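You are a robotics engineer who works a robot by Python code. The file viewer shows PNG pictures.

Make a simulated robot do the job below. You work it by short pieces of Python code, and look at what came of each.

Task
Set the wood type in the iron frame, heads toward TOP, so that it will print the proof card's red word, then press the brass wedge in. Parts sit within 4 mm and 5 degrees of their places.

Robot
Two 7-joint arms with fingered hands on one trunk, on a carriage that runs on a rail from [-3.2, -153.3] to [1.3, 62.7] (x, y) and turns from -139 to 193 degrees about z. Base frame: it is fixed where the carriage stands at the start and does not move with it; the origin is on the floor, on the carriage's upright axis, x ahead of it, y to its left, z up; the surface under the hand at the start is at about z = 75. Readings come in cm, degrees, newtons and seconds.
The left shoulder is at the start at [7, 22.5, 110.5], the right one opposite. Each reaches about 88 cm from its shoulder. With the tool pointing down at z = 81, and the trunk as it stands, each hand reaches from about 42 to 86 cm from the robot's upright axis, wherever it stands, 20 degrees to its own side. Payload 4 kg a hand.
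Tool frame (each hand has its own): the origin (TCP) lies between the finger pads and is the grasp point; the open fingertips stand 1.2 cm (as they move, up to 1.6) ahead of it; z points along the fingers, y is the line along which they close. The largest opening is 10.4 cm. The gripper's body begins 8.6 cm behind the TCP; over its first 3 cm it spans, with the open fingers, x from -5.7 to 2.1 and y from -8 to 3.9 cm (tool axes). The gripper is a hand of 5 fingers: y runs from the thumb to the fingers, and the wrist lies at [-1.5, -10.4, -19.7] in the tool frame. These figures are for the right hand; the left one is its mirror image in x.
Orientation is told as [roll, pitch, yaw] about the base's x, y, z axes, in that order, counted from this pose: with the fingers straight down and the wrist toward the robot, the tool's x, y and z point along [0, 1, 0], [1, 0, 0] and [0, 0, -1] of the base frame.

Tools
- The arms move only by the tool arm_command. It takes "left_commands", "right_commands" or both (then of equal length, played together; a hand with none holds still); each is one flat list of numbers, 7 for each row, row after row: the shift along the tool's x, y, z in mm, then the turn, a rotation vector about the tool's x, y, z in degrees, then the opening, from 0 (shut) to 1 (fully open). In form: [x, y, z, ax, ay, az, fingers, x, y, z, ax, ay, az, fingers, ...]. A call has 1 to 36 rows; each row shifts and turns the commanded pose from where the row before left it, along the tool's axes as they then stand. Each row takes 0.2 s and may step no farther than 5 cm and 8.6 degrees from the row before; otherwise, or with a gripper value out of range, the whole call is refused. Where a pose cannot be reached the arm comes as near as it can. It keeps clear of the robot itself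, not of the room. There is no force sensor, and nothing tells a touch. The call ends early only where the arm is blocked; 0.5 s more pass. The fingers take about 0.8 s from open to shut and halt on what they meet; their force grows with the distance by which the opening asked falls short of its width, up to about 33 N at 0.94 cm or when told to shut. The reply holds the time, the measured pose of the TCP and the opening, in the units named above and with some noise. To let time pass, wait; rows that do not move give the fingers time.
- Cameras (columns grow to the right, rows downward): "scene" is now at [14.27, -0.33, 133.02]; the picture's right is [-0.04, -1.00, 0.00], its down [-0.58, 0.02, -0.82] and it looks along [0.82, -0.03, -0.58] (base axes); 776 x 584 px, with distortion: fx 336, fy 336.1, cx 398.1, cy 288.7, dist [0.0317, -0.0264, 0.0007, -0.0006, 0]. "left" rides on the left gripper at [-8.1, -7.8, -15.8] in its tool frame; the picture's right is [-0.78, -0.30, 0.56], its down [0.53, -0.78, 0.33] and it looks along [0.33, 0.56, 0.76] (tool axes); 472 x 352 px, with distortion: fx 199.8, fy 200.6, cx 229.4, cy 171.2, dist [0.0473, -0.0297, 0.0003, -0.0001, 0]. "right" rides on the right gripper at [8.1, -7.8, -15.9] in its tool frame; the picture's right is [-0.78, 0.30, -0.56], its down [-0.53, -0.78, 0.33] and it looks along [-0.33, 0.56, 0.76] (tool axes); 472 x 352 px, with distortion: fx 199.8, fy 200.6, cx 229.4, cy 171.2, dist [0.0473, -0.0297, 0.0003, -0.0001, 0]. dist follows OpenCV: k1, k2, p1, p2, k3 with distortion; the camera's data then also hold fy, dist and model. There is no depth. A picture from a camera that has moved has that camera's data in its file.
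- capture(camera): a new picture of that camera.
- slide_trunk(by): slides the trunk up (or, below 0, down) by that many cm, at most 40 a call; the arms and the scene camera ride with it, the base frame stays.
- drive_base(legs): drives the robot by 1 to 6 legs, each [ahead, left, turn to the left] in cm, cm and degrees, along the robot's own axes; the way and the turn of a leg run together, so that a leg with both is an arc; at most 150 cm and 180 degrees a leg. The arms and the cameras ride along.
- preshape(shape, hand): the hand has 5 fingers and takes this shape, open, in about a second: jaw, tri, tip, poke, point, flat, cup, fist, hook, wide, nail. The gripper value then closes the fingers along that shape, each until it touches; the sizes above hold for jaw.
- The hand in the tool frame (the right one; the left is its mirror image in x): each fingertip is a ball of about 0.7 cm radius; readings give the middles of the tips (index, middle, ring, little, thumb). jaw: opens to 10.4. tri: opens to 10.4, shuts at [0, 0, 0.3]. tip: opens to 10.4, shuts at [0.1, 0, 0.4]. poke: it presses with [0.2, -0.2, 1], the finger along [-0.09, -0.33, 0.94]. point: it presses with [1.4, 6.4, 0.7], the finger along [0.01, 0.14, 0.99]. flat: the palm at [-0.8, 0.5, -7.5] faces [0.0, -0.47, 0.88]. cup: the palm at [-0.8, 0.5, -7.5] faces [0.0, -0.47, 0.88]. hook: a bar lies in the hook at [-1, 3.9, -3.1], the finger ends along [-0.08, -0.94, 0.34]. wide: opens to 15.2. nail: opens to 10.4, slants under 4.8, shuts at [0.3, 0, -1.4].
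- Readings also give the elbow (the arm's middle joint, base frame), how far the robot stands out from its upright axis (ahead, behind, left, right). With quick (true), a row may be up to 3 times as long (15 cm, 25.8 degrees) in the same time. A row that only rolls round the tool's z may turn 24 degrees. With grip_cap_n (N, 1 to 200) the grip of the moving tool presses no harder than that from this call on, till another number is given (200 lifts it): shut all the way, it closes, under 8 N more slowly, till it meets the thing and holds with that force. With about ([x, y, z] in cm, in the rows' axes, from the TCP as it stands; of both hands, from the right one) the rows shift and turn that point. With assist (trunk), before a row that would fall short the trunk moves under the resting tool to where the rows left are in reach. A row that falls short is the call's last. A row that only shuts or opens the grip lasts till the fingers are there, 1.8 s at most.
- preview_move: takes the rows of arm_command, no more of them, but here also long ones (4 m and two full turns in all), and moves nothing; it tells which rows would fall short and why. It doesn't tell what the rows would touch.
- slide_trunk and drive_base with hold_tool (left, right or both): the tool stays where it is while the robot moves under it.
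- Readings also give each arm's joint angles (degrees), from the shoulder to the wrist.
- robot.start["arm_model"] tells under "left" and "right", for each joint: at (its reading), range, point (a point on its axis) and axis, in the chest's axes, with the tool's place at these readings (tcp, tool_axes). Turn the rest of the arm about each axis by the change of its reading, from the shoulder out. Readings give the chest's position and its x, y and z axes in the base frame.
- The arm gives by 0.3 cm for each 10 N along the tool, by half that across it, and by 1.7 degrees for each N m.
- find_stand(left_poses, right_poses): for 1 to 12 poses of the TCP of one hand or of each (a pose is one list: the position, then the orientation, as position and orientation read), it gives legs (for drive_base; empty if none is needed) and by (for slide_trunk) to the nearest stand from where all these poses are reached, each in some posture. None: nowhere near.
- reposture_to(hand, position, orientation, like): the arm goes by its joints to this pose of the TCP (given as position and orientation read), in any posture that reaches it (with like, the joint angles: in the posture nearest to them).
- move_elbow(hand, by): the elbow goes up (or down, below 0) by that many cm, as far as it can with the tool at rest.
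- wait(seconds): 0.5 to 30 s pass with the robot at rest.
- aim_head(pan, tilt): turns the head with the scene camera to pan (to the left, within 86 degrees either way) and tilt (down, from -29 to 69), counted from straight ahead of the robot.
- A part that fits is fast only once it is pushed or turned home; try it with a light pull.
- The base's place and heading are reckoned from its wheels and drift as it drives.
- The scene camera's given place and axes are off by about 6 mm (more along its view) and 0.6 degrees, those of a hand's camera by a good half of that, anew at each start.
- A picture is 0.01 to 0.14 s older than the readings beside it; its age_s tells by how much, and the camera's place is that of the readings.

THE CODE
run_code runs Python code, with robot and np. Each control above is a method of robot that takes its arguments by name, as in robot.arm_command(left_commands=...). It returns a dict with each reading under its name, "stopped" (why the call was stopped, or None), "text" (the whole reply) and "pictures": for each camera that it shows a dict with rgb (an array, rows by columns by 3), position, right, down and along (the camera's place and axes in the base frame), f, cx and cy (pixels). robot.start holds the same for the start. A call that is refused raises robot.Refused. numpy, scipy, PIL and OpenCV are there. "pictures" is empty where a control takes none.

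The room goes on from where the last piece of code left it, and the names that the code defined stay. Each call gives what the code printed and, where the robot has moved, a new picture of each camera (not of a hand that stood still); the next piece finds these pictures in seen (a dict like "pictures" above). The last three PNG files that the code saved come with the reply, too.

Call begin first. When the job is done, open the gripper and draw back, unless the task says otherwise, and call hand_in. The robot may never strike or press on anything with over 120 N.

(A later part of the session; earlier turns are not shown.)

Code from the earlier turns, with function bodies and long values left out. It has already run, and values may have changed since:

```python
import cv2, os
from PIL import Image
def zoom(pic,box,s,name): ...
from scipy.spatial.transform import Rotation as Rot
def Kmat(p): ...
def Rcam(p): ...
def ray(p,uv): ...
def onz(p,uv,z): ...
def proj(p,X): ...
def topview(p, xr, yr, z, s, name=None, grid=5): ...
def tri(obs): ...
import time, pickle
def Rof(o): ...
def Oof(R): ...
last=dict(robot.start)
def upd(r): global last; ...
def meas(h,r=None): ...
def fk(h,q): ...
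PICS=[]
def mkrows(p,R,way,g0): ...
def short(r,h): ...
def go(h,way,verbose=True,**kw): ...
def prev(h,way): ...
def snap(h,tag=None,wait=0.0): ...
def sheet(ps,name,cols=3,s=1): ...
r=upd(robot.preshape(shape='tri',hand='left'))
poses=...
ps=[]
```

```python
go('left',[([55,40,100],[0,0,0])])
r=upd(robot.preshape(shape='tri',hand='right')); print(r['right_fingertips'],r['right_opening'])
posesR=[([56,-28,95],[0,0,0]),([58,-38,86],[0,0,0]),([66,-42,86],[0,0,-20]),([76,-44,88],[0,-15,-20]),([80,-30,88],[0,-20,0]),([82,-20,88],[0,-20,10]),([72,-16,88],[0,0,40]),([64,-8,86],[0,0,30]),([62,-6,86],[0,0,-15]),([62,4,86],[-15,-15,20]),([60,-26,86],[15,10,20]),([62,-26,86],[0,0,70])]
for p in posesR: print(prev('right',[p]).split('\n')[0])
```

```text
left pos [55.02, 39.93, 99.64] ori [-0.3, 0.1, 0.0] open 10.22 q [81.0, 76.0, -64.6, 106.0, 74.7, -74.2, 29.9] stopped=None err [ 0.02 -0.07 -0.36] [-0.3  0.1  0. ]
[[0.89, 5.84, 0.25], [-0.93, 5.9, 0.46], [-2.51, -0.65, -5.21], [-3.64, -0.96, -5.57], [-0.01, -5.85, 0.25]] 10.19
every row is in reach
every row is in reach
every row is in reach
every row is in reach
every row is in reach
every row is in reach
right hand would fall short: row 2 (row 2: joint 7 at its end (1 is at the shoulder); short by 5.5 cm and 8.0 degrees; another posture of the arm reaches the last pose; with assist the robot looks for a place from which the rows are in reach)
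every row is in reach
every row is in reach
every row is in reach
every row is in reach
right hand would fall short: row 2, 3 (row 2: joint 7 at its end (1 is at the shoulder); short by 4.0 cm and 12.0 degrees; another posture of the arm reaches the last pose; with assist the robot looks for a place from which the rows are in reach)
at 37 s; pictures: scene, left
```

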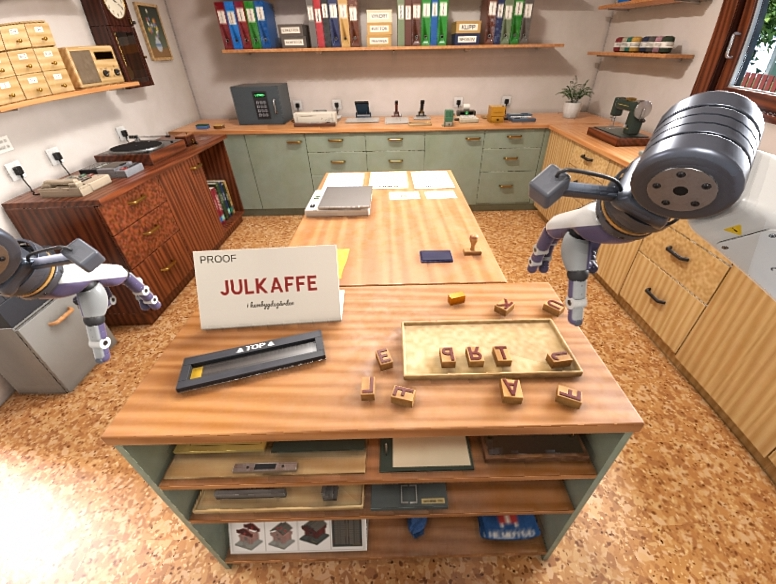

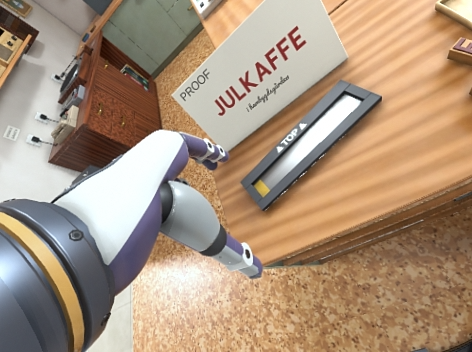

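```python
posesR=[([56,-28,95],[0,0,0]),([58,-38,86],[0,0,0]),([66,-42,86],[0,0,-20]),([76,-44,88],[0,-15,-20]),([80,-30,88],[0,-20,0]),([82,-20,88],[0,-20,10]),([72,-16,88],[0,0,15]),([64,-8,86],[0,0,15]),([62,-6,86],[0,0,-15]),([62,4,86],[-15,-15,20]),([60,-26,86],[15,10,20]),([62,-26,86],[0,0,-50])]
ps=[]
for p in posesR:
    t=prev('right',[p]).split('\n')[0]
    if 'every row' not in t: print('skip',p,t); continue
    go('right',[p]); ps.append(snap('right','cal',0.5))
sheet(ps,'a.png')
```

```text
right pos [55.78, -28.03, 95.04] ori [0.1, 0.0, 0.1] open 10.19 q [68.9, 61.2, -56.8, 114.2, -121.0, 82.1, -132.8] stopped=None err [-0.22 -0.03  0.04] [0.1 0.  0.1]
right pos [57.83, -38.06, 85.84] ori [0.2, 0.1, 0.1] open 10.19 q [57.3, 69.9, -58.8, 103.0, -120.3, 60.9, -145.4] stopped=None err [-0.17 -0.06 -0.16] [0.2 0.1 0.1]
right pos [65.91, -42.2, 85.67] ori [0.0, 0.0, -20.2] open 10.19 q [63.0, 57.0, -59.0, 83.4, -130.8, 68.6, -134.5] stopped=None err [-0.09 -0.2  -0.33] [ 0.   0.  -0.2]
right pos [75.88, -44.34, 87.98] ori [0.1, -14.8, -20.1] open 10.19 q [66.7, 47.6, -59.6, 66.5, -142.3, 53.3, -136.2] stopped=None err [-0.12 -0.34 -0.02] [ 0.2  0.2 -0.1]
right pos [80.0, -29.93, 88.09] ori [-0.1, -20.0, -0.3] open 10.19 q [68.2, 38.1, -63.0, 65.8, -139.7, 43.4, -145.2] stopped=None err [0.   0.07 0.09] [-0.1  0.  -0.3]
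right pos [81.91, -20.37, 87.97] ori [0.0, -20.0, 9.7] open 10.19 q [70.9, 28.2, -64.9, 58.8, -133.9, 40.4, -154.3] stopped=None err [-0.09 -0.37 -0.03] [-0.  -0.  -0.3]
right pos [71.78, -16.27, 87.94] ori [-0.1, 0.0, 14.9] open 10.19 q [73.1, 30.9, -66.1, 73.5, -123.4, 65.8, -154.9] stopped=None err [-0.22 -0.27 -0.06] [-0.1 -0.  -0.1]
right pos [63.79, -8.43, 85.89] ori [-0.1, -0.1, 14.8] open 10.19 q [69.4, 30.5, -69.9, 92.8, -132.9, 72.5, -135.3] stopped=None err [-0.21 -0.43 -0.11] [-0.1 -0.1 -0.2]
right pos [61.95, -6.33, 85.86] ori [-0.3, -0.1, -15.0] open 10.19 q [69.9, 21.7, -72.1, 93.6, -145.2, 94.2, -102.8] stopped=None err [-0.05 -0.33 -0.14] [-0.3 -0.  -0. ]
right pos [62.06, 3.83, 85.84] ori [-15.0, -14.8, 19.8] open 10.19 q [74.3, 14.3, -86.2, 95.1, -157.7, 78.8, -118.0] stopped=None err [ 0.06 -0.17 -0.16] [-0.1  0.2 -0.2]
right pos [59.73, -26.1, 85.85] ori [15.2, 9.9, 19.8] open 10.19 q [71.2, 55.4, -70.6, 88.4, -93.1, 63.9, -164.4] stopped=None err [-0.27 -0.1  -0.15] [ 0.2 -0.  -0.2]
right pos [61.92, -26.2, 85.94] ori [0.0, -0.2, -50.0] open 10.19 q [76.2, 41.2, -79.2, 95.3, -136.9, 99.8, -81.2] stopped=None err [-0.08 -0.2  -0.06] [-0.2 -0.1  0. ]
at 62 s; pictures: scene, right, a.png
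```

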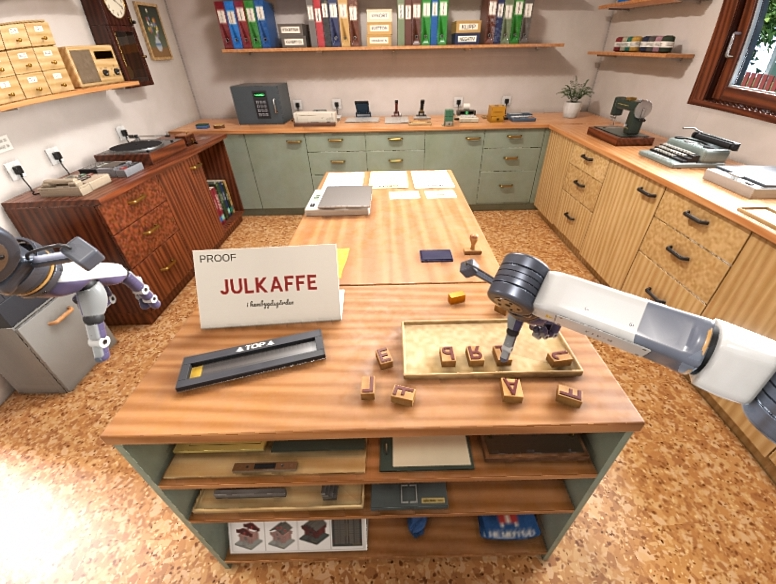

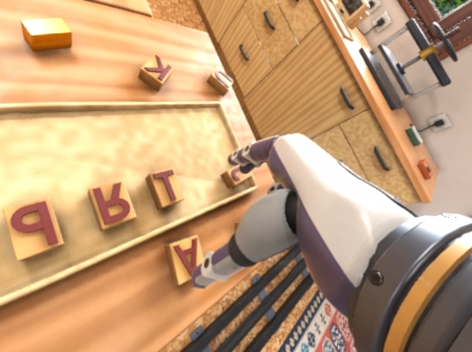

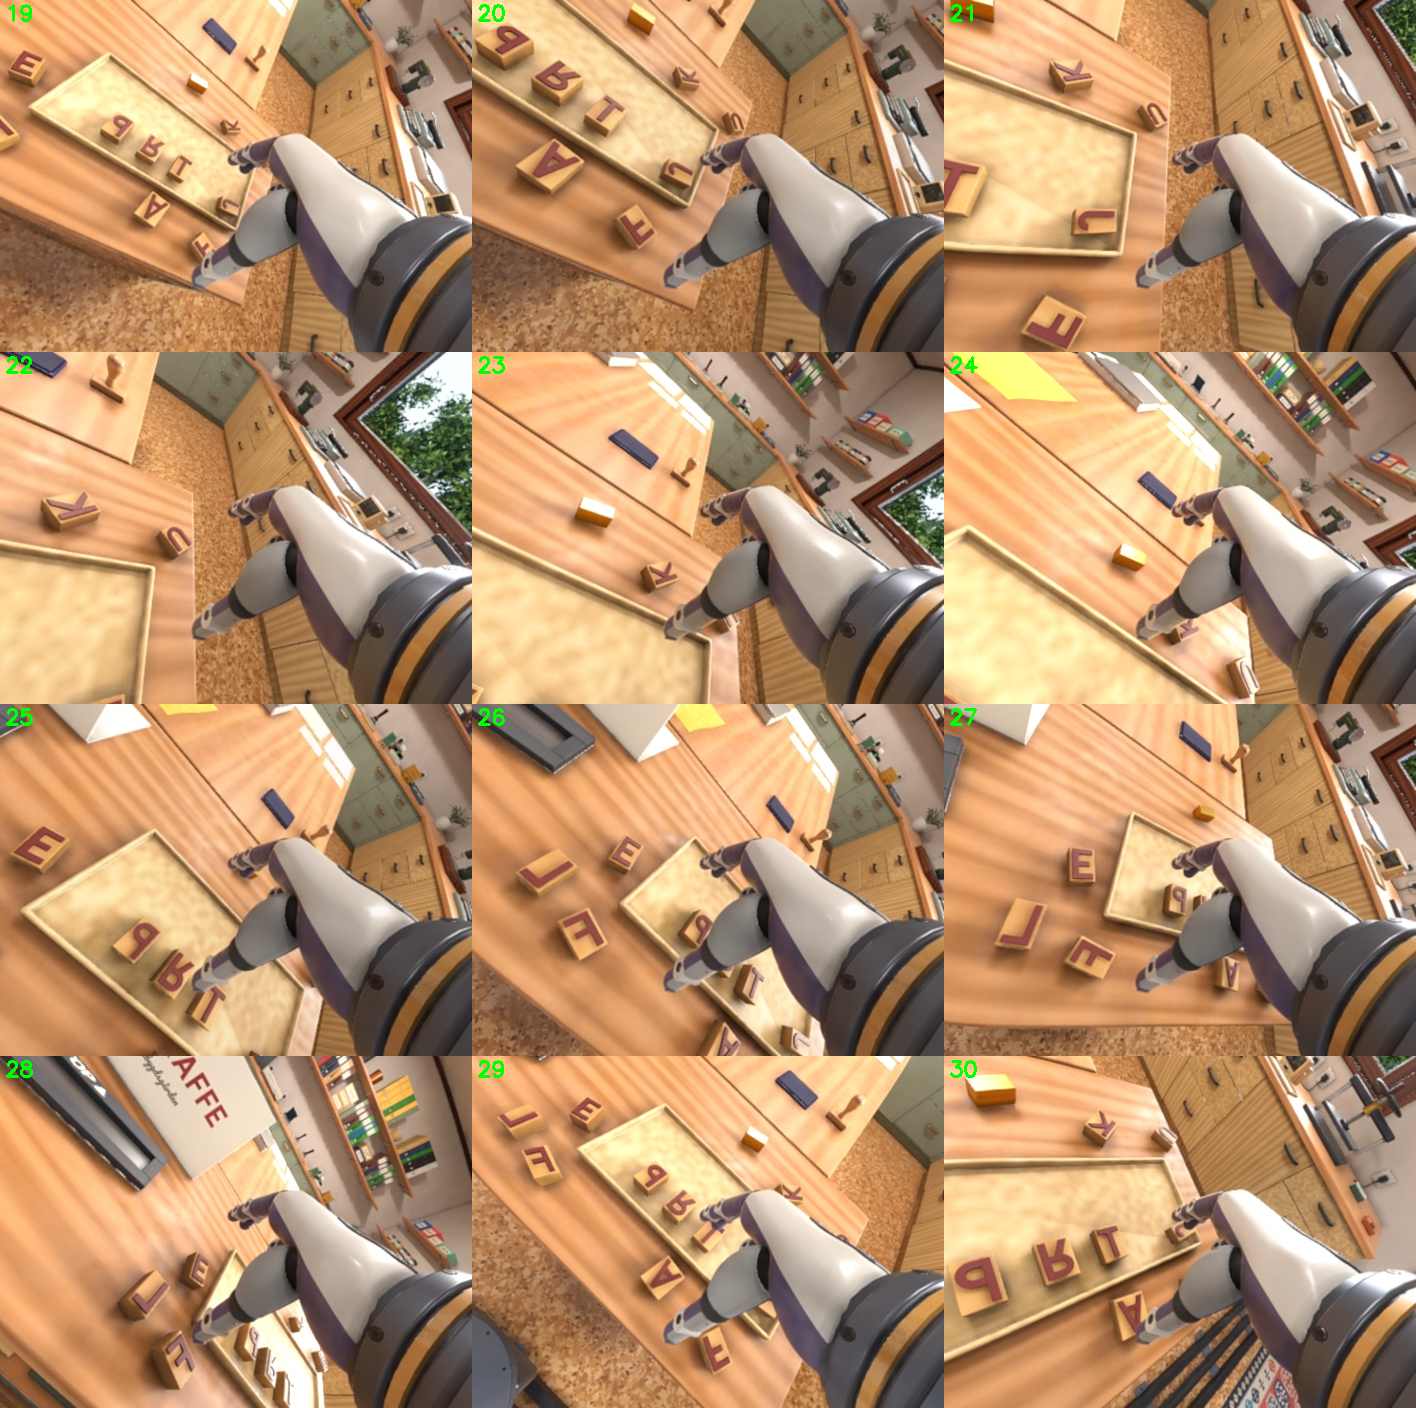

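```python
pickle.dump(PICS,open('pics.pkl','wb'))
from scipy.optimize import least_squares
def handmask(cam):
    m=np.full((352,472),255,np.uint8)
    poly=np.array([[0,192],[55,195],[110,160],[150,124],[200,128],[236,150],[232,172],[200,180],[226,220],[258,240],[270,272],[255,286],[200,262],[165,245],[120,305],[95,352],[0,352]])
    if cam=='right': poly=np.array([[472,205],[415,208],[355,170],[300,126],[262,135],[222,155],[226,175],[262,185],[230,228],[195,255],[185,282],[200,295],[255,268],[295,255],[340,315],[360,352],[472,352]])
    cv2.fillPoly(m,[poly],0); return cv2.erode(m,np.ones((5,5),np.uint8))
sift=cv2.SIFT_create(nfeatures=3000,contrastThreshold=0.02)
def feats(p):
    g=cv2.cvtColor(p['rgb'],cv2.COLOR_RGB2GRAY)
    g2=cv2.resize(g,None,fx=2,fy=2,interpolation=cv2.INTER_CUBIC)
    m=None
    if p['cam']!='scene': m=cv2.resize(handmask(p['cam']),None,fx=2,fy=2,interpolation=cv2.INTER_NEAREST)
    k,d=sift.detectAndCompute(g2,m)
    uv=(np.array([x.pt for x in k])-0.25+0.5)/2-0.5
    d=np.sqrt(d/d.sum(1,keepdims=True))
    return uv,d.astype(np.float32)
t0=time.time()
FE={p['id']:feats(p) for p in PICS}
print([len(v[0]) for v in FE.values()],time.time()-t0)
def match(a,b,gate=0.035):
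    ua,da=FE[a['id']]; ub,db=FE[b['id']]
    S=da@db.T
    j=S.argmax(1); i=np.arange(len(j)); s1=S[i,j]
    S2=S.copy(); S2[i,j]=-1; s2=S2.max(1)
    d1=np.sqrt(np.maximum(2-2*s1,0)); d2=np.sqrt(np.maximum(2-2*s2,0))
    ok=(d1<0.8*d2)&(S.argmax(0)[j]==i)&(d1<0.5)
    i=i[ok]; j=j[ok]
    if len(i)==0: return i,j
    ra=ray(a,ua[i]); rb=ray(b,ub[j]); t=b['position']-a['position']
    n=np.cross(t,ra); n/=np.linalg.norm(n,axis=1,keepdims=True)
    e=np.abs((n*rb).sum(1))
    ok=e<gate
    return i[ok],j[ok]
M={}
for a in PICS:
    for b in PICS:
        if a['id']<b['id']:
            i,j=match(a,b)
            if len(i)>=6: M[a['id'],b['id']]=(i,j)
print(len(M),sum(len(v[0]) for v in M.values()),time.time()-t0)
```

```text
[3000, 2574, 2626, 2569, 2585, 2632, 2473, 2530, 2519, 2408, 2222, 1273, 1171, 2163, 2477, 2545, 2531, 2558, 2553, 2313, 2325, 2094, 2647, 1269, 995, 835, 1148, 1503, 1190, 2096, 1444] 11.245233297348022
338 41461 51.060001611709595
at 62 s; pictures: none, as the robot has not moved
```

```python
CAL={c:np.zeros(6) for c in('left','right','scene')}
def fix(p,cal=None,own=True):
    c=(cal or CAL)[p['cam']]
    Rc=Rcam(p).T  # cam->base
    pos=np.array(p['position'])+Rc@c[:3]
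    Rn=Rc@Rot.from_rotvec(np.radians(c[3:])).as_matrix()
    if own and 'adj' in p:
        pos=pos+p['adj'][:3]; Rn=Rot.from_rotvec(np.radians(p['adj'][3:])).as_matrix()@Rn
    q=dict(p); q['position']=pos; q['right'],q['down'],q['along']=Rn.T
    return q
def camrays(p,uv):
    return ray(p,uv)@Rcam(p).T
IA=[];IB=[];RA=[];RB=[]
rng=np.random.default_rng(0)
for (a,b),(i,j) in M.items():
    if len(i)>120:
        s=rng.choice(len(i),120,replace=False); i=i[s]; j=j[s]
    IA+= [a]*len(i); IB+=[b]*len(i)
    RA.append(camrays(PICS[a],FE[a][0][i])); RB.append(camrays(PICS[b],FE[b][0][j]))
IA=np.array(IA);IB=np.array(IB);RA=np.vstack(RA);RB=np.vstack(RB)
N=31
RC=np.array([Rcam(p).T for p in PICS[:N]]); PC=np.array([p['position'] for p in PICS[:N]])
ci=np.array([['left','right','scene'].index(p['cam']) for p in PICS[:N]])
def poses_(x):
    c=x[:18].reshape(3,6)[ci]
    pos=PC+np.einsum('nij,nj->ni',RC,c[:,:3]); Rn=RC@Rot.from_rotvec(np.radians(c[:,3:])).as_matrix()
    if len(x)>18:
        a=x[18:].reshape(N,6); pos=pos+a[:,:3]; Rn=Rot.from_rotvec(np.radians(a[:,3:])).as_matrix()@Rn
    return pos,Rn
def epi(x,sel=slice(None)):
    pos,Rn=poses_(x)
    ra=np.einsum('nij,nj->ni',Rn[IA[sel]],RA[sel]); rb=np.einsum('nij,nj->ni',Rn[IB[sel]],RB[sel])
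    t=pos[IB[sel]]-pos[IA[sel]]
    na=np.cross(t,ra); nb=np.cross(t,rb)
    return (na*rb).sum(1)/np.sqrt((na**2).sum(1)+(nb**2).sum(1))*200
print(len(IA),np.median(np.abs(epi(np.zeros(18)))))
s=least_squares(lambda x:np.r_[epi(x),x*0.3],np.zeros(18),loss='cauchy',f_scale=0.3)
print(s.x.reshape(3,6).round(3),np.median(np.abs(epi(s.x))))
x18=s.x
```

```text
24251 0.4059244309128444
[[ 0.424  0.347 -0.865  0.008 -0.382 -0.262]
 [ 0.004  0.025 -0.14   0.211  0.586  0.011]
 [ 0.35  -0.046 -0.451  0.021 -0.413  0.757]] 0.20708295836336268
at 62 s; pictures: none, as the robot has not moved
```

```python
from scipy.sparse import lil_matrix
e=epi(x18); sel=np.where(np.abs(e)<1.2)[0]; sel=rng.choice(sel,12000,replace=False)
w=np.tile([1/0.04]*3+[1/0.07]*3,N)*0.3*1.5
def f(x):
    r=epi(x,sel); r=np.sign(r)*0.35*np.sqrt(np.log1p((r/0.35)**2))
    return np.r_[r,x[:18]*0.3,x[18:]*w]
S=lil_matrix((len(sel)+18+6*N,18+6*N),dtype=int); S[:len(sel),:18]=1
for k in range(6):
    S[np.arange(len(sel)),18+6*IA[sel]+k]=1; S[np.arange(len(sel)),18+6*IB[sel]+k]=1
S[len(sel)+np.arange(18+6*N),np.arange(18+6*N)]=1
t0=time.time()
s=least_squares(f,np.r_[x18,np.zeros(6*N)],method='lm',max_nfev=2500)
print(time.time()-t0,s.x[:18].reshape(3,6).round(3),np.median(np.abs(epi(s.x))))
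print(s.x[18:].reshape(N,6).round(2))
cov=np.linalg.inv(s.jac.T@s.jac)*0.3**2
print(np.sqrt(np.diag(cov))[:18].reshape(3,6).round(3))
xfull=s.x
for k,c in enumerate(['left','right','scene']): CAL[c]=xfull[6*k:6*k+6].copy()
for i in range(N): PICS[i]['adj']=xfull[18+6*i:24+6*i].copy()
def drawtips(p,tips,q,s=4,box=(150,110,310,310)):
    im=cv2.resize(p['rgb'][box[1]:box[3],box[0]:box[2]],None,fx=s,fy=s,interpolation=cv2.INTER_CUBIC)
    for qq,col in((p,(255,0,0)),(q,(0,255,0))):
        X=p['tcp'][0]+np.array(tips)@p['tcp'][1].T
        for x,uv in zip(X,proj(qq,X)):
            rad=0.7*200/np.linalg.norm(x-qq['position'])
            cv2.circle(im,tuple(((uv-box[:2]+.5)*s).astype(int).tolist()),int(rad*s),col,1)
    return im
a=drawtips(PICS[12],last['left_fingertips'],fix(PICS[12],own=False)); b=drawtips(PICS[25],last['right_fingertips'],fix(PICS[25],own=False))
Image.fromarray(np.hstack([a,b])).save('a.png')
```

```text
35.36604619026184 [[ 0.395  0.361 -0.884 -0.01  -0.315 -0.206]
 [ 0.015 -0.005 -0.165  0.145  0.563  0.009]
 [ 0.331 -0.135 -0.392 -0.05  -0.394  0.772]] 0.0874574649986719
[[-0.   -0.    0.    0.    0.   -0.  ]
 [-0.08 -0.   -0.1  -0.03  0.08  0.03]
 [-0.   -0.03 -0.05 -0.02 -0.05 -0.01]
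 [-0.05 -0.05  0.01 -0.01  0.03  0.04]
 [-0.03  0.02 -0.02 -0.    0.05  0.  ]
 [-0.03 -0.01 -0.11 -0.11  0.03 -0.02]
 [ 0.04  0.06 -0.04 -0.05 -0.11  0.  ]
 [ 0.01  0.    0.06 -0.01  0.02 -0.02]
 [ 0.06  0.03  0.09 -0.01  0.03 -0.  ]
 [-0.04 -0.01  0.08  0.03  0.05  0.03]
 [-0.03 -0.03 -0.06  0.02  0.1   0.  ]
 [-0.02 -0.02 -0.07 -0.    0.   -0.04]
 [ 0.02 -0.   -0.01 -0.02  0.02 -0.01]
 [-0.05 -0.03 -0.01 -0.01  0.03  0.03]
 [ 0.02  0.01  0.02  0.04 -0.06 -0.02]
 [ 0.07  0.03  0.03  0.05  0.01  0.01]
 [ 0.07 -0.03  0.    0.05 -0.06 -0.06]
 [ 0.07 -0.04  0.09  0.    0.02 -0.03]
 [-0.    0.06 -0.01  0.04 -0.06  0.03]
 [ 0.03  0.03  0.04 -0.04  0.05  0.02]
 [ 0.02 -0.01  0.02  0.06  0.06 -0.02]
 [ 0.02  0.02  0.02  0.05  0.03  0.01]
 [ 0.    0.    0.01  0.02 -0.13  0.03]
 [ 0.03 -0.01  0.02  0.05 -0.01 -0.02]
 [ 0.03 -0.    0.05  0.03 -0.01  0.06]
 [ 0.05 -0.04  0.01 -0.   -0.01 -0.02]
 [-0.05  0.09  0.04  0.    0.01  0.03]
 [-0.04  0.01 -0.   -0.09 -0.   -0.02]
 [ 0.   -0.02 -0.02 -0.01 -0.04  0.  ]
 [-0.07 -0.03 -0.07 -0.04  0.04  0.08]
 [-0.03  0.01 -0.02 -0.01  0.04 -0.06]]
[[0.025 0.021 0.031 0.023 0.024 0.024]
 [0.03  0.023 0.03  0.026 0.026 0.024]
 [0.054 0.064 0.057 0.057 0.055 0.052]]
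at 62 s; pictures: a.png
```

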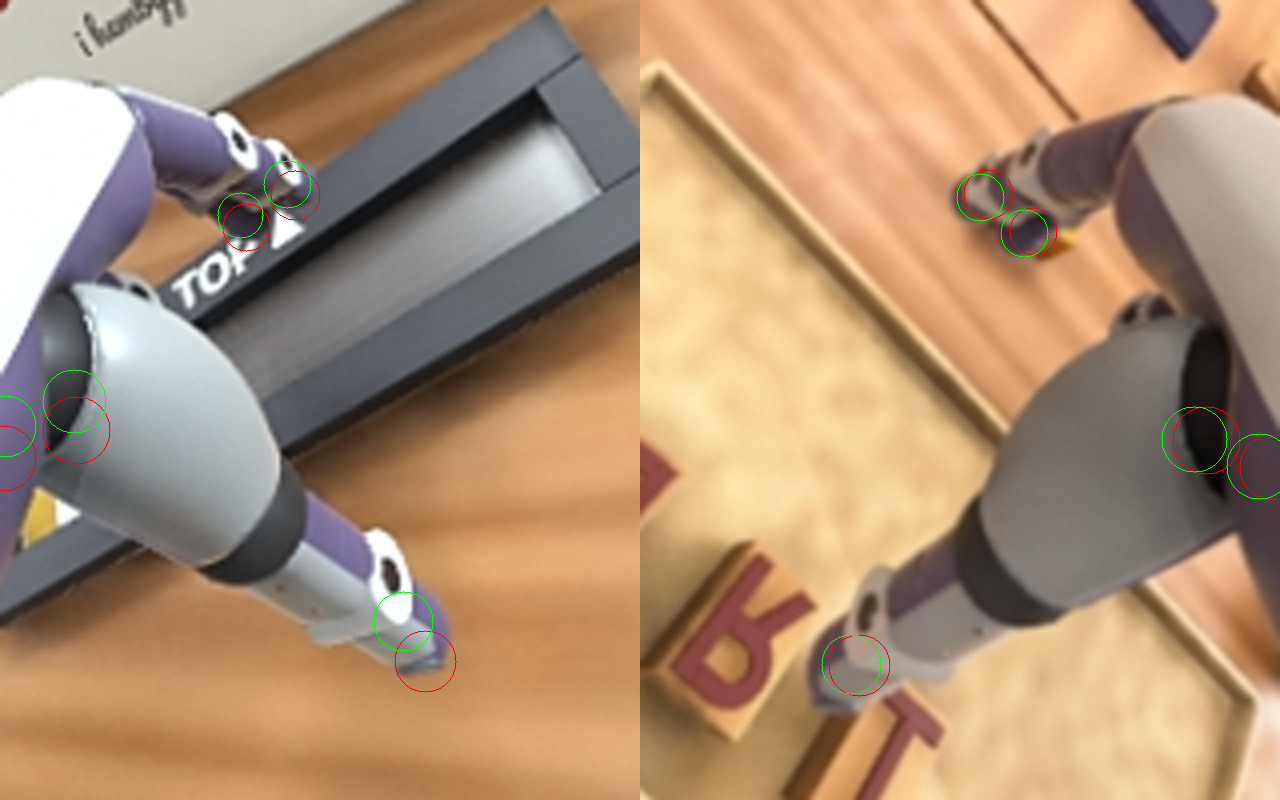

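```python
def zoomg(p,box,s,name=None,step=10):
    x0,y0,x1,y1=box
    im=cv2.resize(p['rgb'][y0:y1,x0:x1],None,fx=s,fy=s,interpolation=cv2.INTER_CUBIC)
    for x in range((x0//step+1)*step,x1,step):
        c=int((x-x0+.5)*s); cv2.line(im,(c,0),(c,8),(0,255,255),1); cv2.putText(im,str(x),(c-12,20),0,.35,(0,255,255),1)
    for y in range((y0//step+1)*step,y1,step):
        c=int((y-y0+.5)*s); cv2.line(im,(0,c),(8,c),(0,255,255),1); cv2.putText(im,str(y),(10,c+4),0,.35,(0,255,255),1)
    if name: Image.fromarray(im).save(name)
    return im
zoomg(PICS[9],(230,90,400,240),7,'a.png'); zoomg(PICS[11],(250,70,410,220),7,'b.png'); zoomg(PICS[13],(170,100,380,220),6,'c.png');
```

```text
at 62 s; pictures: a.png, b.png, c.png
```

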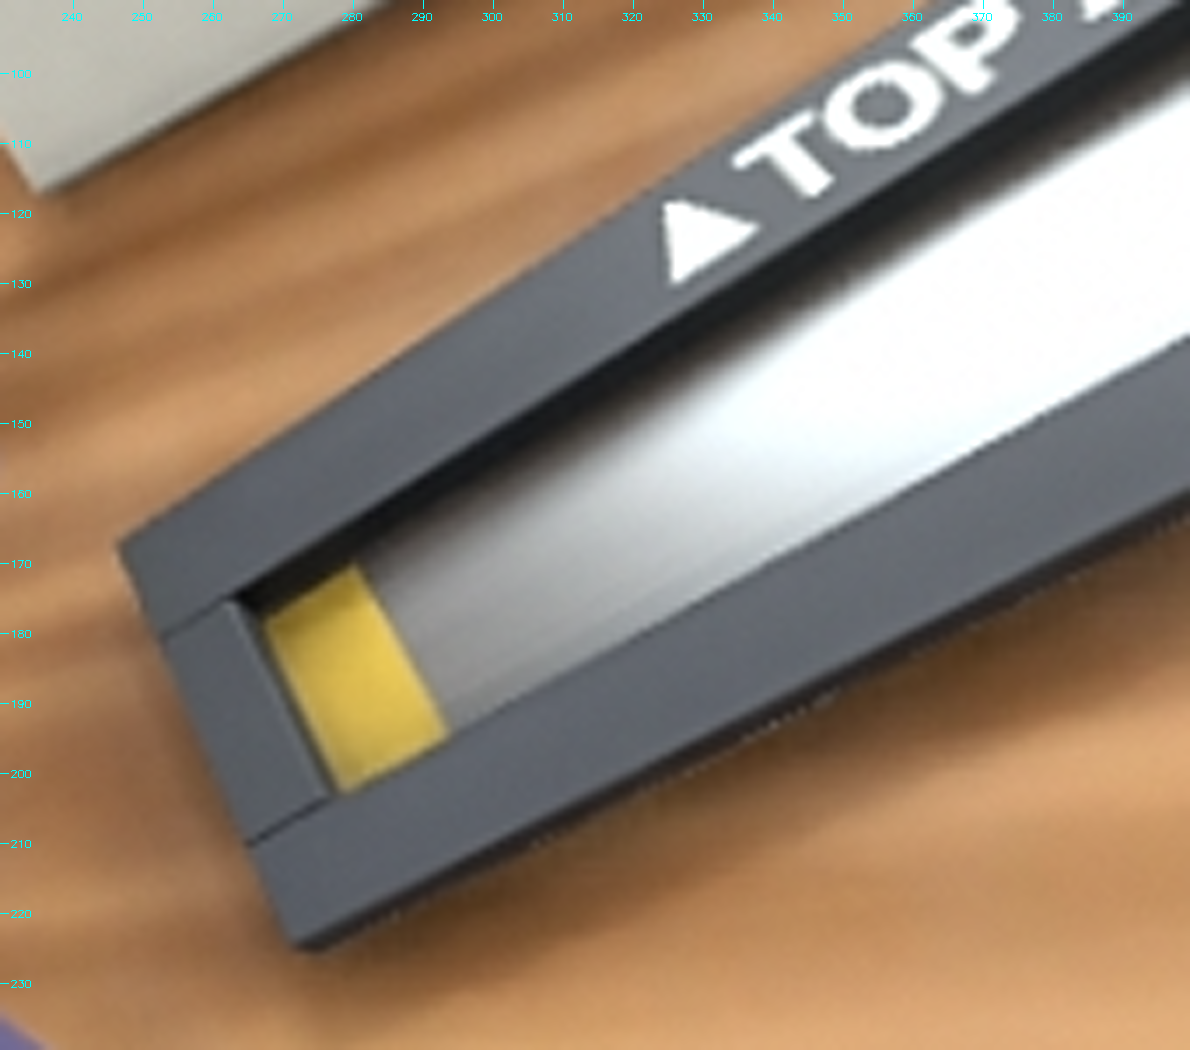

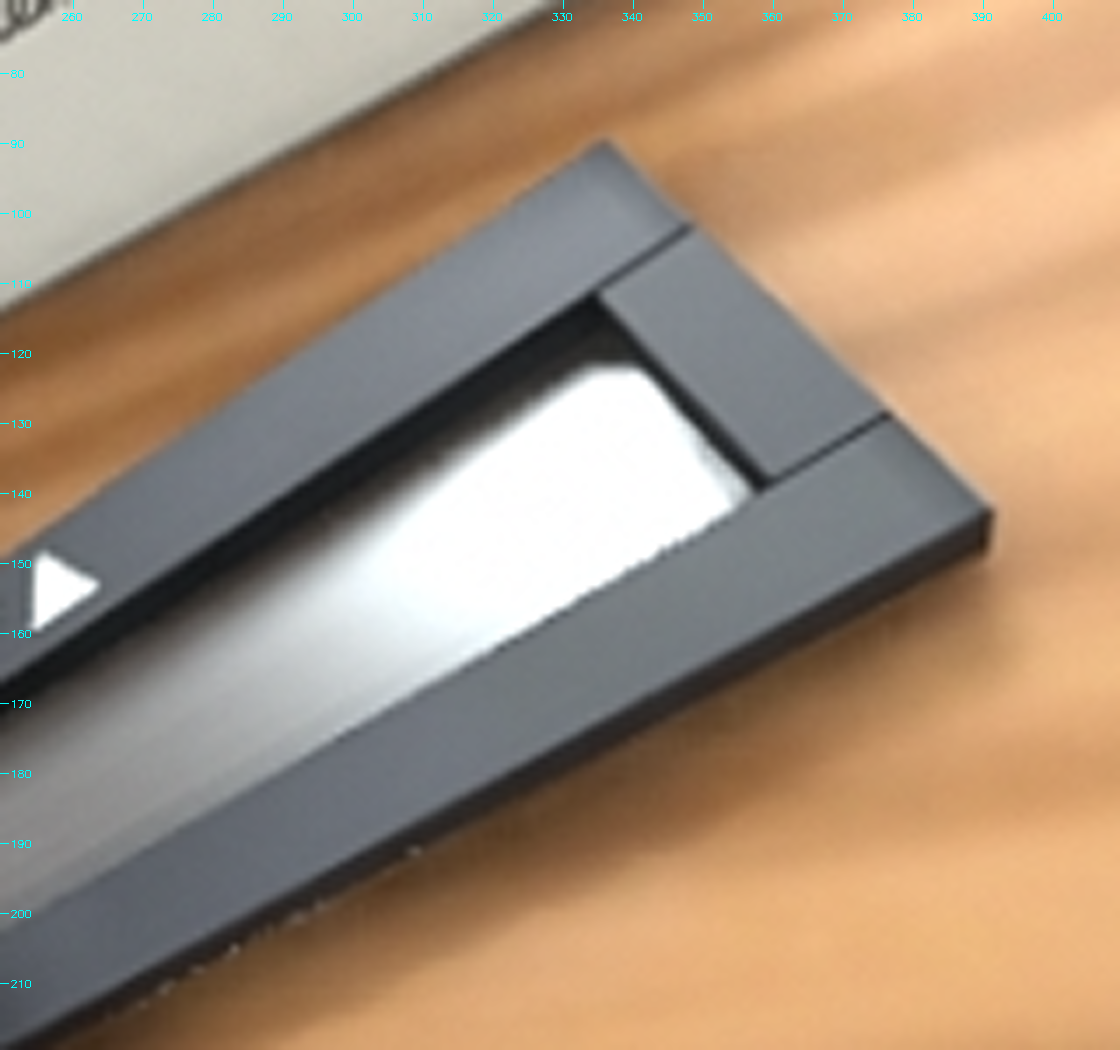

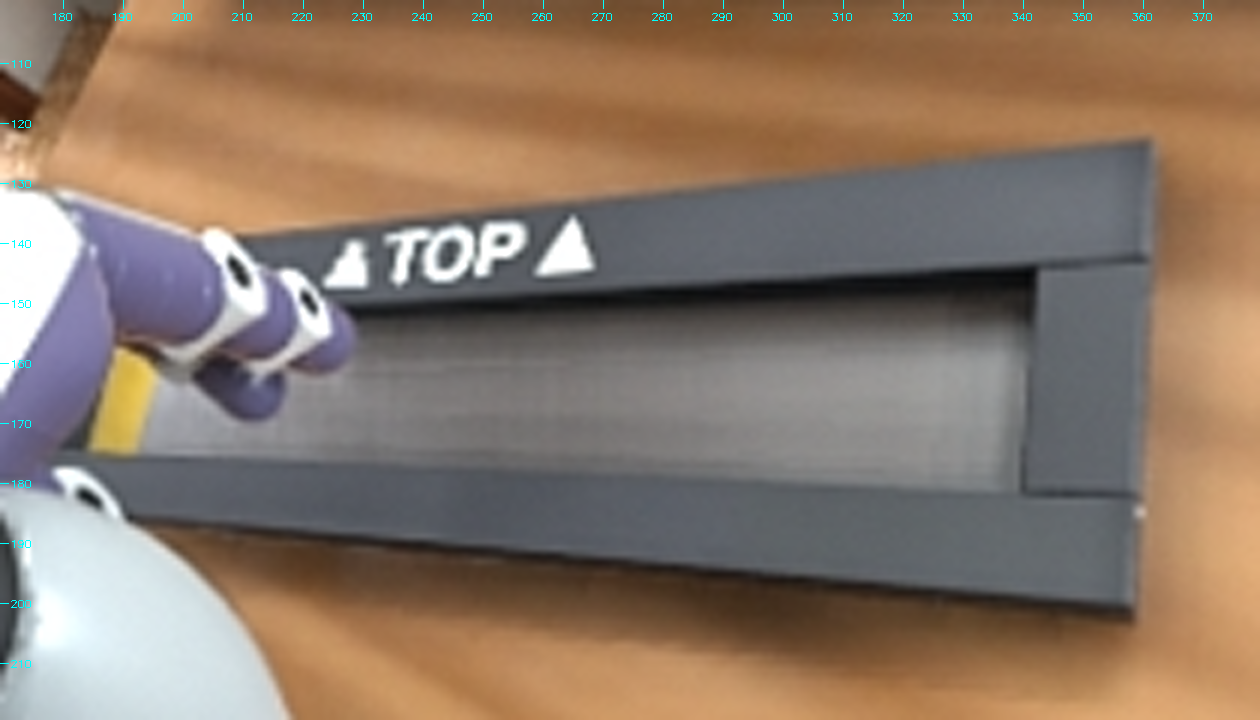

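```python
MASK={c:handmask(c) for c in('left','right')}
def sample(q,X):
    uv=proj(q,X).astype(np.float32)
    H,W=q['rgb'].shape[:2]
    ok=(uv[:,0]>1)&(uv[:,0]<W-2)&(uv[:,1]>1)&(uv[:,1]<H-2)
    if q['cam'] in MASK:
        ok[ok]&=MASK[q['cam']][uv[ok,1].round().astype(int),uv[ok,0].round().astype(int)]>0
    from scipy.ndimage import map_coordinates
    v=np.stack([map_coordinates(q['rgb'][...,k].astype(np.float32),[uv[:,1],uv[:,0]],order=1) for k in range(3)],1)
    return v,ok
def sweep(c,half,zs,ids,yaw=0,ch=None,n=40):
    a,b=np.meshgrid(np.linspace(-half[0],half[0],n),np.linspace(-half[1],half[1],n))
    cs,sn=np.cos(np.radians(yaw)),np.sin(np.radians(yaw))
    x=c[0]+a.ravel()*cs-b.ravel()*sn; y=c[1]+a.ravel()*sn+b.ravel()*cs
    Q=[fix(PICS[i]) for i in ids]
    Q=[q for q in Q if all(sample(q,np.c_[x,y,np.full(len(x),z)])[1].all() for z in(zs[0],zs[-1]))]
    out=[]
    for z in zs:
        V=[]
        for q in Q:
            v,ok=sample(q,np.c_[x,y,np.full(len(x),z)])
            v=v.mean(1) if ch is None else v@np.array(ch)
            A=np.c_[np.ones(len(x)),x-c[0],y-c[1]]; v=v-A@np.linalg.lstsq(A,v,rcond=None)[0]
            V.append(v/np.linalg.norm(v))
        V=np.array(V); C=V@V.T; out.append((C.sum()-len(V))/(len(V)*(len(V)-1)))
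    k=np.argmax(out)
    return round(zs[k],2),round(out[k],3),[q['id'] for q in Q]
zs=np.arange(74,79,0.05)
ids=list(range(31))
print('table',sweep((58,15),(4,4),zs,ids), sweep((72,7),(4,3),zs,ids),sweep((56,-12),(3,4),zs,ids))
print('TOP',sweep((73,31.5),(0.9,4),zs,ids,15))
print('yellow',sweep((66,40.3),(0.8,1.2),zs,ids,15,ch=[1,1,-2]))
print('E',sweep((68.6,1.8),(1.6,1.0),zs,ids,15))
print('L',sweep((60.3,4.8),(1.6,1.0),zs,ids,0))
print('P',sweep((67.6,-13),(1.6,1.0),zs,ids,0))
print('A',sweep((58.3,-24.5),(1.6,1.0),zs,ids,0))
ims=[topview(fix(PICS[i]),(58,82),(10,50),76.6,20) for i in(8,10,13,15)]
sheet(ims,'a.png',2)
```

```text
table (np.float64(74.85), np.float64(0.981), [0, 5, 6, 7, 15, 18]) (np.float64(74.8), np.float64(0.874), [0, 1, 2, 6, 7, 15, 16, 18, 26, 27, 28]) (np.float64(74.8), np.float64(0.968), [0, 1, 2, 4, 5, 19, 29])
TOP (np.float64(76.6), np.float64(0.943), [0, 4, 8, 9, 10, 14])
yellow (np.float64(74.0), np.float64(0.57), [0, 8, 9, 10, 14, 17])
E (np.float64(77.05), np.float64(0.839), [0, 1, 2, 3, 4, 5, 6, 7, 15, 16, 17, 18, 19, 25, 26, 27, 28, 29])
L (np.float64(76.95), np.float64(0.792), [0, 1, 2, 3, 4, 5, 6, 7, 15, 16, 17, 18, 26, 27, 28, 29])
P (np.float64(77.55), np.float64(0.824), [0, 1, 2, 3, 4, 5, 19, 20, 25, 29, 30])
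A (np.float64(77.0), np.float64(0.913), [0, 2, 19, 20, 29])
at 62 s; pictures: a.png
```

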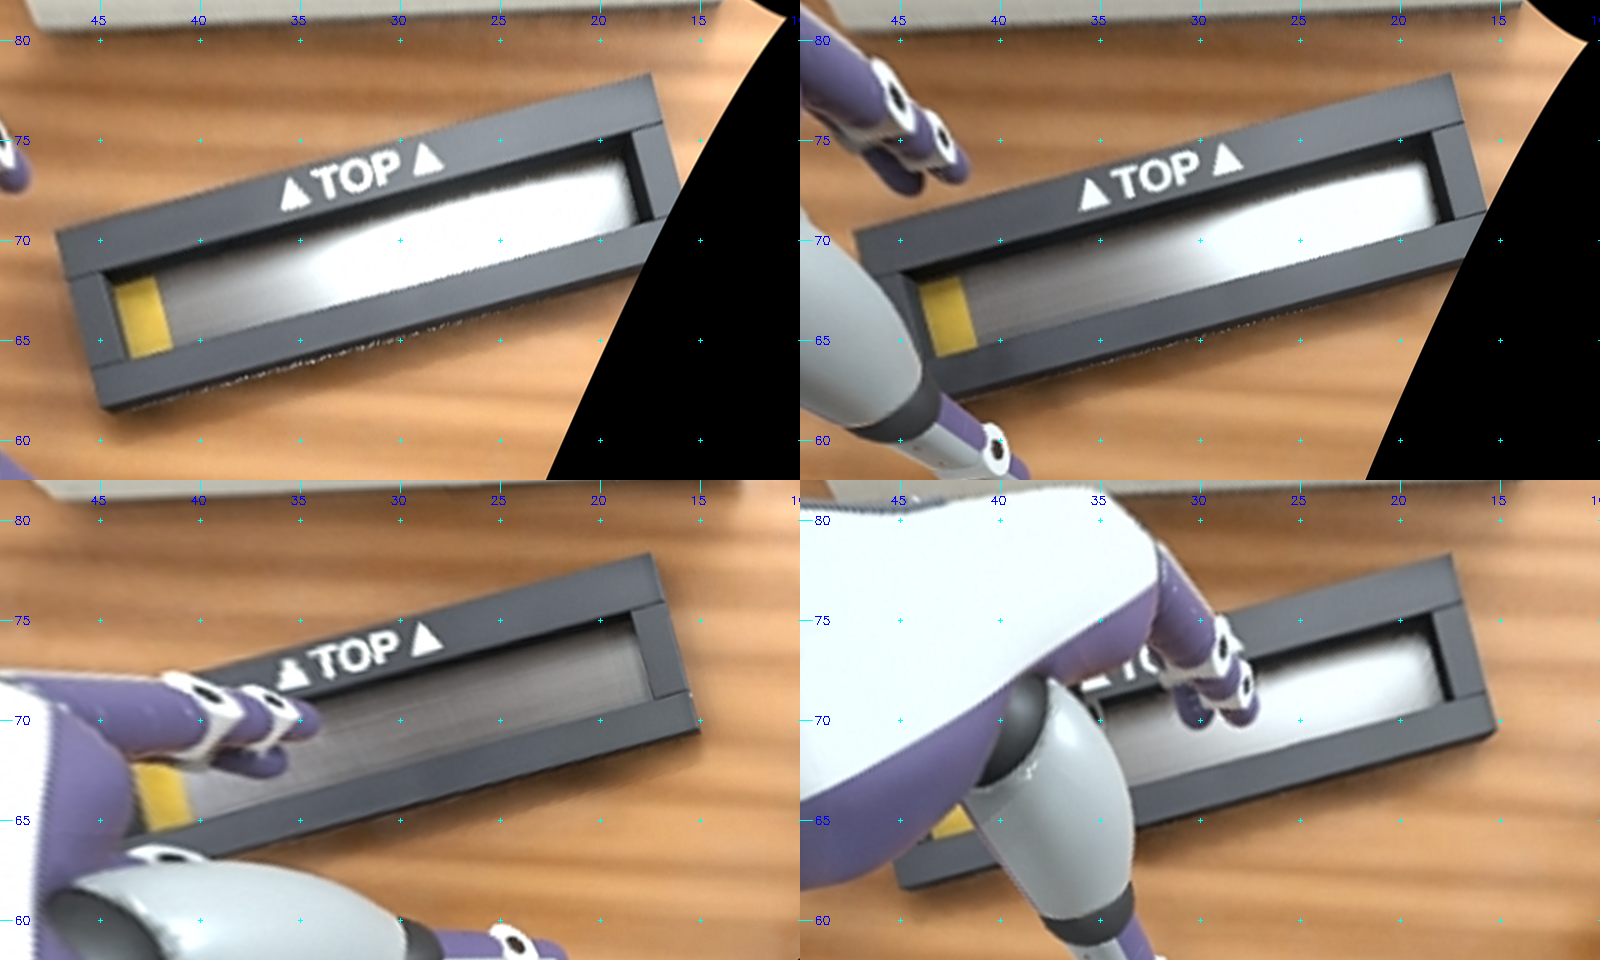

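```python
import matplotlib; matplotlib.use('Agg')
import matplotlib.pyplot as plt
FR=dict(c=np.array([69.96,31.17]),a=14.76)
def F2W(v,u,z,fr=None):
    fr=fr or FR
    a=np.radians(fr['a']); v,u,z=np.broadcast_arrays(v,u,z)
    return np.stack([fr['c'][0]+v*np.cos(a)-u*np.sin(a),fr['c'][1]+v*np.sin(a)+u*np.cos(a),z*1.0],-1)
def W2F(X,fr=None):
    fr=fr or FR
    X=np.array(X,float); a=np.radians(fr['a']); dx=X[...,0]-fr['c'][0]; dy=X[...,1]-fr['c'][1]
    return np.stack([dx*np.cos(a)+dy*np.sin(a),-dx*np.sin(a)+dy*np.cos(a),X[...,2]],-1)
def fview(q,vr,ur,z,s,fr=None,grid=1):
    H=int((vr[1]-vr[0])*s); W=int((ur[1]-ur[0])*s)
    vs=vr[1]-(np.arange(H)+.5)/s; us=ur[1]-(np.arange(W)+.5)/s
    V,U=np.meshgrid(vs,us,indexing='ij')
    uv=proj(q,F2W(V.ravel(),U.ravel(),z,fr)).astype(np.float32)
    im=np.ascontiguousarray(cv2.remap(q['rgb'],uv[:,0].reshape(H,W),uv[:,1].reshape(H,W),cv2.INTER_CUBIC))
    if grid:
        for v in np.arange(np.ceil(vr[0]/grid)*grid,vr[1],grid):
            r=int((vr[1]-v)*s); cv2.line(im,(0,r),(8,r),(0,255,255),1); cv2.putText(im,'%g'%v,(10,r+4),0,.35,(0,255,255),1)
        for u in np.arange(np.ceil(ur[0]/grid)*grid,ur[1],grid):
            c=int((ur[1]-u)*s); cv2.line(im,(c,0),(c,8),(0,255,255),1); cv2.putText(im,'%g'%u,(c-8,19),0,.35,(0,255,255),1)
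    cv2.putText(im,'#%s'%q['id'],(W-50,H-8),0,.5,(0,255,0),1)
    return im
ims=[fview(fix(PICS[i]),(-5.5,5.5),(-17,17),76.55,24) for i in(8,9,10,11,12,13,14,0)]
sheet(ims,'a.png',2)
for i in(8,9,10,11,12,13,14,0,15): print(i,W2F(fix(PICS[i])['position']).round(1))
```

```text
Traceback (most recent call last):
  File "code16", line 2, in <module>
    import matplotlib; matplotlib.use('Agg')
    ^^^^^^^^^^^^^^^^^
ModuleNotFoundError: No module named 'matplotlib'
at 62 s; pictures: none, as the robot has not moved
```

```python
FR=dict(c=np.array([69.96,31.17]),a=14.76)
def F2W(v,u,z,fr=None):
    fr=fr or FR
    a=np.radians(fr['a']); v,u,z=np.broadcast_arrays(v,u,z)
    return np.stack([fr['c'][0]+v*np.cos(a)-u*np.sin(a),fr['c'][1]+v*np.sin(a)+u*np.cos(a),z*1.0],-1)
def W2F(X,fr=None):
    fr=fr or FR
    X=np.array(X,float); a=np.radians(fr['a']); dx=X[...,0]-fr['c'][0]; dy=X[...,1]-fr['c'][1]
    return np.stack([dx*np.cos(a)+dy*np.sin(a),-dx*np.sin(a)+dy*np.cos(a),X[...,2]],-1)
def fview(q,vr,ur,z,s,fr=None,grid=1):
    H=int((vr[1]-vr[0])*s); W=int((ur[1]-ur[0])*s)
    vs=vr[1]-(np.arange(H)+.5)/s; us=ur[1]-(np.arange(W)+.5)/s
    V,U=np.meshgrid(vs,us,indexing='ij')
    uv=proj(q,F2W(V.ravel(),U.ravel(),z,fr)).astype(np.float32)
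    im=np.ascontiguousarray(cv2.remap(q['rgb'],uv[:,0].reshape(H,W),uv[:,1].reshape(H,W),cv2.INTER_CUBIC))
    if grid:
        for v in np.arange(np.ceil(vr[0]/grid)*grid,vr[1],grid):
            r=int((vr[1]-v)*s); cv2.line(im,(0,r),(8,r),(0,255,255),1); cv2.putText(im,'%g'%v,(10,r+4),0,.35,(0,255,255),1)
        for u in np.arange(np.ceil(ur[0]/grid)*grid,ur[1],grid):
            c=int((ur[1]-u)*s); cv2.line(im,(c,0),(c,8),(0,255,255),1); cv2.putText(im,'%g'%u,(c-8,19),0,.35,(0,255,255),1)
    cv2.putText(im,'#%s'%q['id'],(W-50,H-8),0,.5,(0,255,0),1)
    return im
ims=[fview(fix(PICS[i]),(-5.5,5.5),(-17,17),76.55,24) for i in(8,9,10,11,12,13,14,0)]
sheet(ims,'a.png',2)
for i in(8,9,10,11,12,13,14,0,15): print(i,W2F(fix(PICS[i])['position']).round(1))
```

```text
8 [-15.6   4.6 103.9]
9 [-11.5   7.7 100.2]
10 [-12.9  -0.1  99. ]
11 [-13.   -8.5  99.1]
12 [-14.6 -14.4  98.7]
13 [ -9.8 -17.2 101. ]
14 [-22.5 -12.1  94.4]
0 [-62.2 -16.4 133.9]
15 [-12.6   0.3 105.7]
at 62 s; pictures: a.png
```

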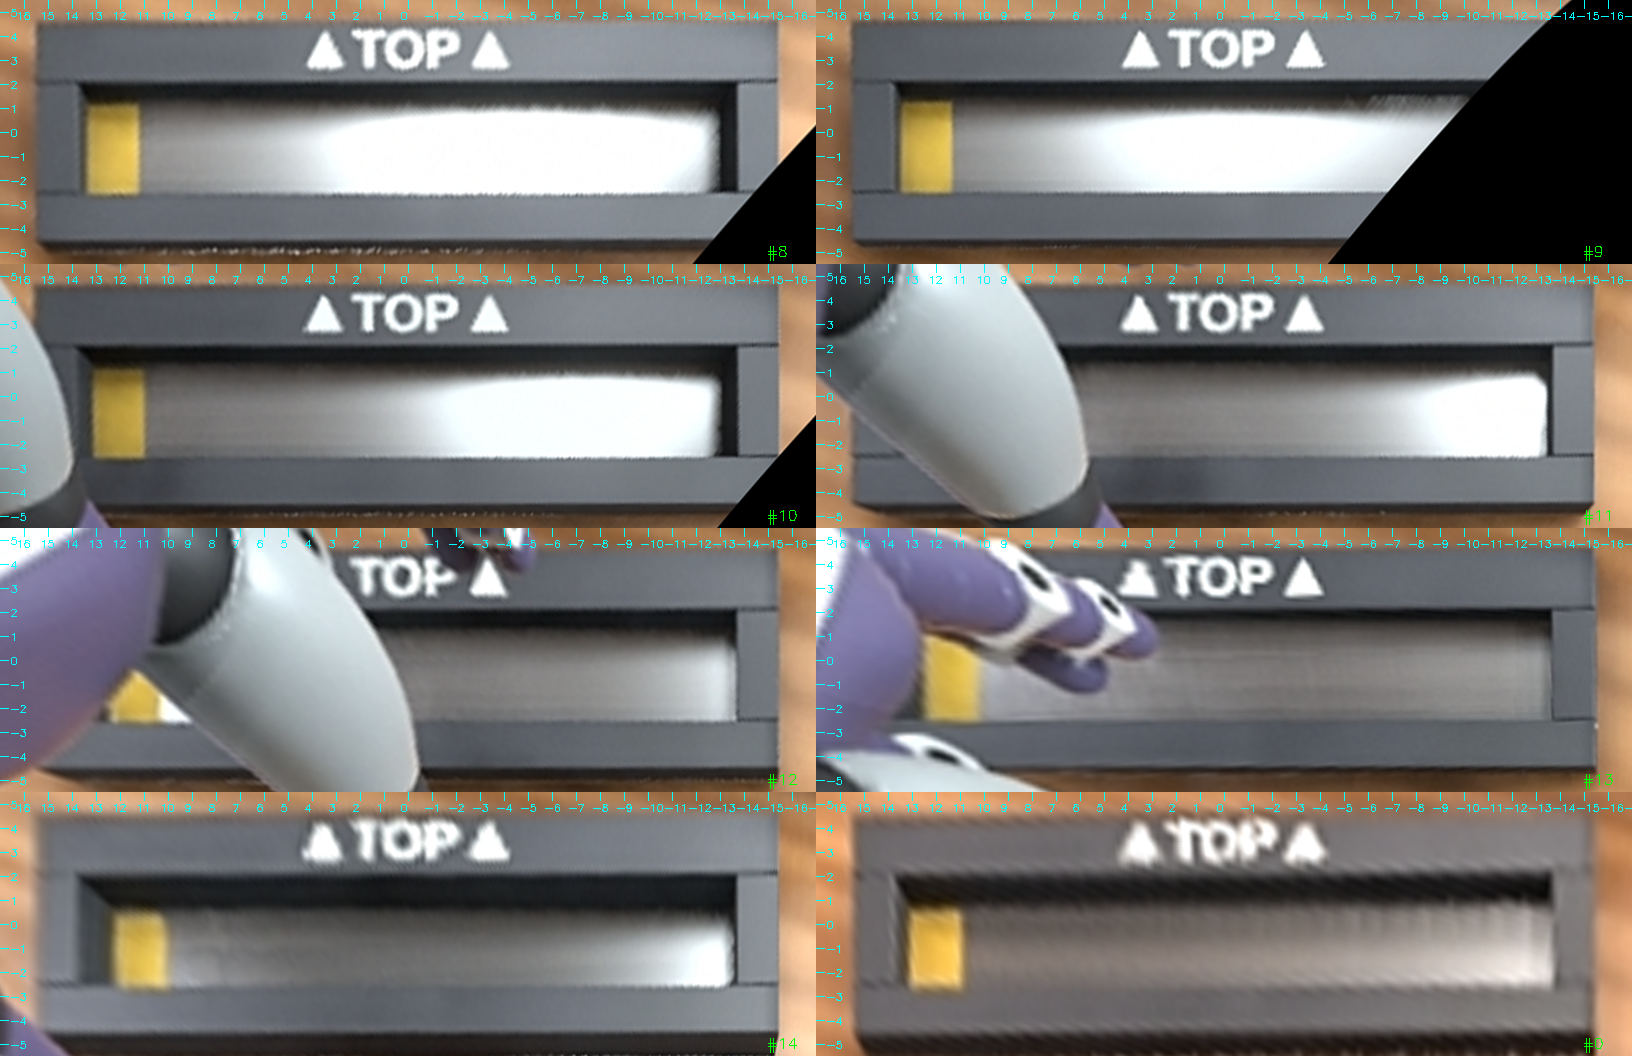

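```python
from scipy.ndimage import gaussian_filter1d
def prof(q,axis,rng_,span,z,fr=None,ds=0.01,n=25):
    t=np.arange(rng_[0],rng_[1],ds); s=np.linspace(span[0],span[1],n)
    T,S_=np.meshgrid(t,s,indexing='ij')
    X=F2W(T.ravel(),S_.ravel(),z,fr) if axis=='v' else F2W(S_.ravel(),T.ravel(),z,fr)
    v,ok=sample(q,X)
    if not ok.all(): return t,None
    return t,v.reshape(len(t),n,3).mean(1)
def edge(q,axis,rng_,span,z,fr=None,ch=None,sign=0,sig=5):
    t,v=prof(q,axis,(rng_[0]-.2,rng_[1]+.2),span,z,fr)
    if v is None: return np.nan
    g=gaussian_filter1d(v,sig,axis=0,order=1)
    g=np.linalg.norm(g,axis=1) if ch is None else g@np.array(ch)*sign
    k=20+np.argmax(g[20:-20]); return round(float(t[k]),2)
ZT=76.55
for i in(8,9,10,11,12,13,14,15,7,6,0):
    q=fix(PICS[i])
    print(i,'far',[edge(q,'v',(1.8,2.5),s,ZT,ch=[1,1,1],sign=1) for s in((8,12),(-2,2),(-12,-8))],
      'near',[edge(q,'v',(-2.8,-2.1),s,ZT,ch=[1,1,1],sign=1) for s in((6,10),(-2,2),(-11,-7))],
      'outfar',[edge(q,'v',(4.2,5),s,ZT) for s in((8,12),(-12,-8))],
      'right',edge(q,'u',(-14.1,-13.5),(-1.5,1),ZT),'left',edge(q,'u',(13.5,14.1),(-1.5,1),ZT),
      'yel',edge(q,'u',(9.5,11.8),(-1.8,.3),ZT,ch=[1,1,-2],sign=1),edge(q,'u',(11.8,13.9),(-1.8,.3),ZT,ch=[1,1,-2],sign=-1),edge(q,'v',(0,2),(11.5,12),ZT,ch=[1,1,-2],sign=-1), W2F(q['position']).round(1))
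```

```text
8 far [2.08, 2.11, 2.15] near [-2.55, -2.6, -2.57] outfar [4.63, 4.63] right -13.74 left 13.69 yel 11.22 13.34 1.12 [-15.6   4.6 103.9]
9 far [2.12, 2.16, nan] near [-2.51, -2.52, nan] outfar [4.68, 4.73] right nan left 13.5 yel 11.34 13.45 1.25 [-11.5   7.7 100.2]
10 far [nan, 2.11, 2.16] near [-2.54, -2.56, -2.57] outfar [nan, 4.64] right -13.76 left nan yel 10.99 nan 1.09 [-12.9  -0.1  99. ]
11 far [nan, nan, 2.16] near [nan, -2.52, -2.54] outfar [nan, 4.66] right -13.51 left nan yel nan nan nan [-13.   -8.5  99.1]
12 far [nan, nan, 2.13] near [nan, nan, -2.54] outfar [nan, 4.67] right -13.64 left nan yel nan nan nan [-14.6 -14.4  98.7]
13 far [nan, nan, 2.15] near [nan, nan, -2.49] outfar [nan, 4.69] right -13.61 left nan yel nan nan nan [ -9.8 -17.2 101. ]
14 far [2.06, 2.08, 2.11] near [-2.6, -2.57, -2.59] outfar [4.61, 4.67] right -13.74 left 13.8 yel 10.11 12.24 0.3 [-22.5 -12.1  94.4]
15 far [nan, nan, 2.11] near [nan, nan, -2.59] outfar [nan, 4.59] right -13.73 left nan yel nan nan nan [-12.6   0.3 105.7]
7 far [nan, nan, 2.14] near [nan, -2.62, -2.64] outfar [nan, 4.61] right -13.71 left nan yel nan nan nan [-18.8   1.8 102.9]
6 far [nan, nan, 2.13] near [nan, nan, -2.55] outfar [nan, 4.65] right -13.65 left nan yel nan nan nan [-19.6 -14.5 104. ]
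0 far [2.07, 2.49, 2.15] near [-2.11, -2.61, -2.53] outfar [4.55, 4.71] right -13.64 left 13.66 yel 10.94 13.09 0.46 [-62.2 -16.4 133.9]
at 62 s; pictures: none, as the robot has not moved
```

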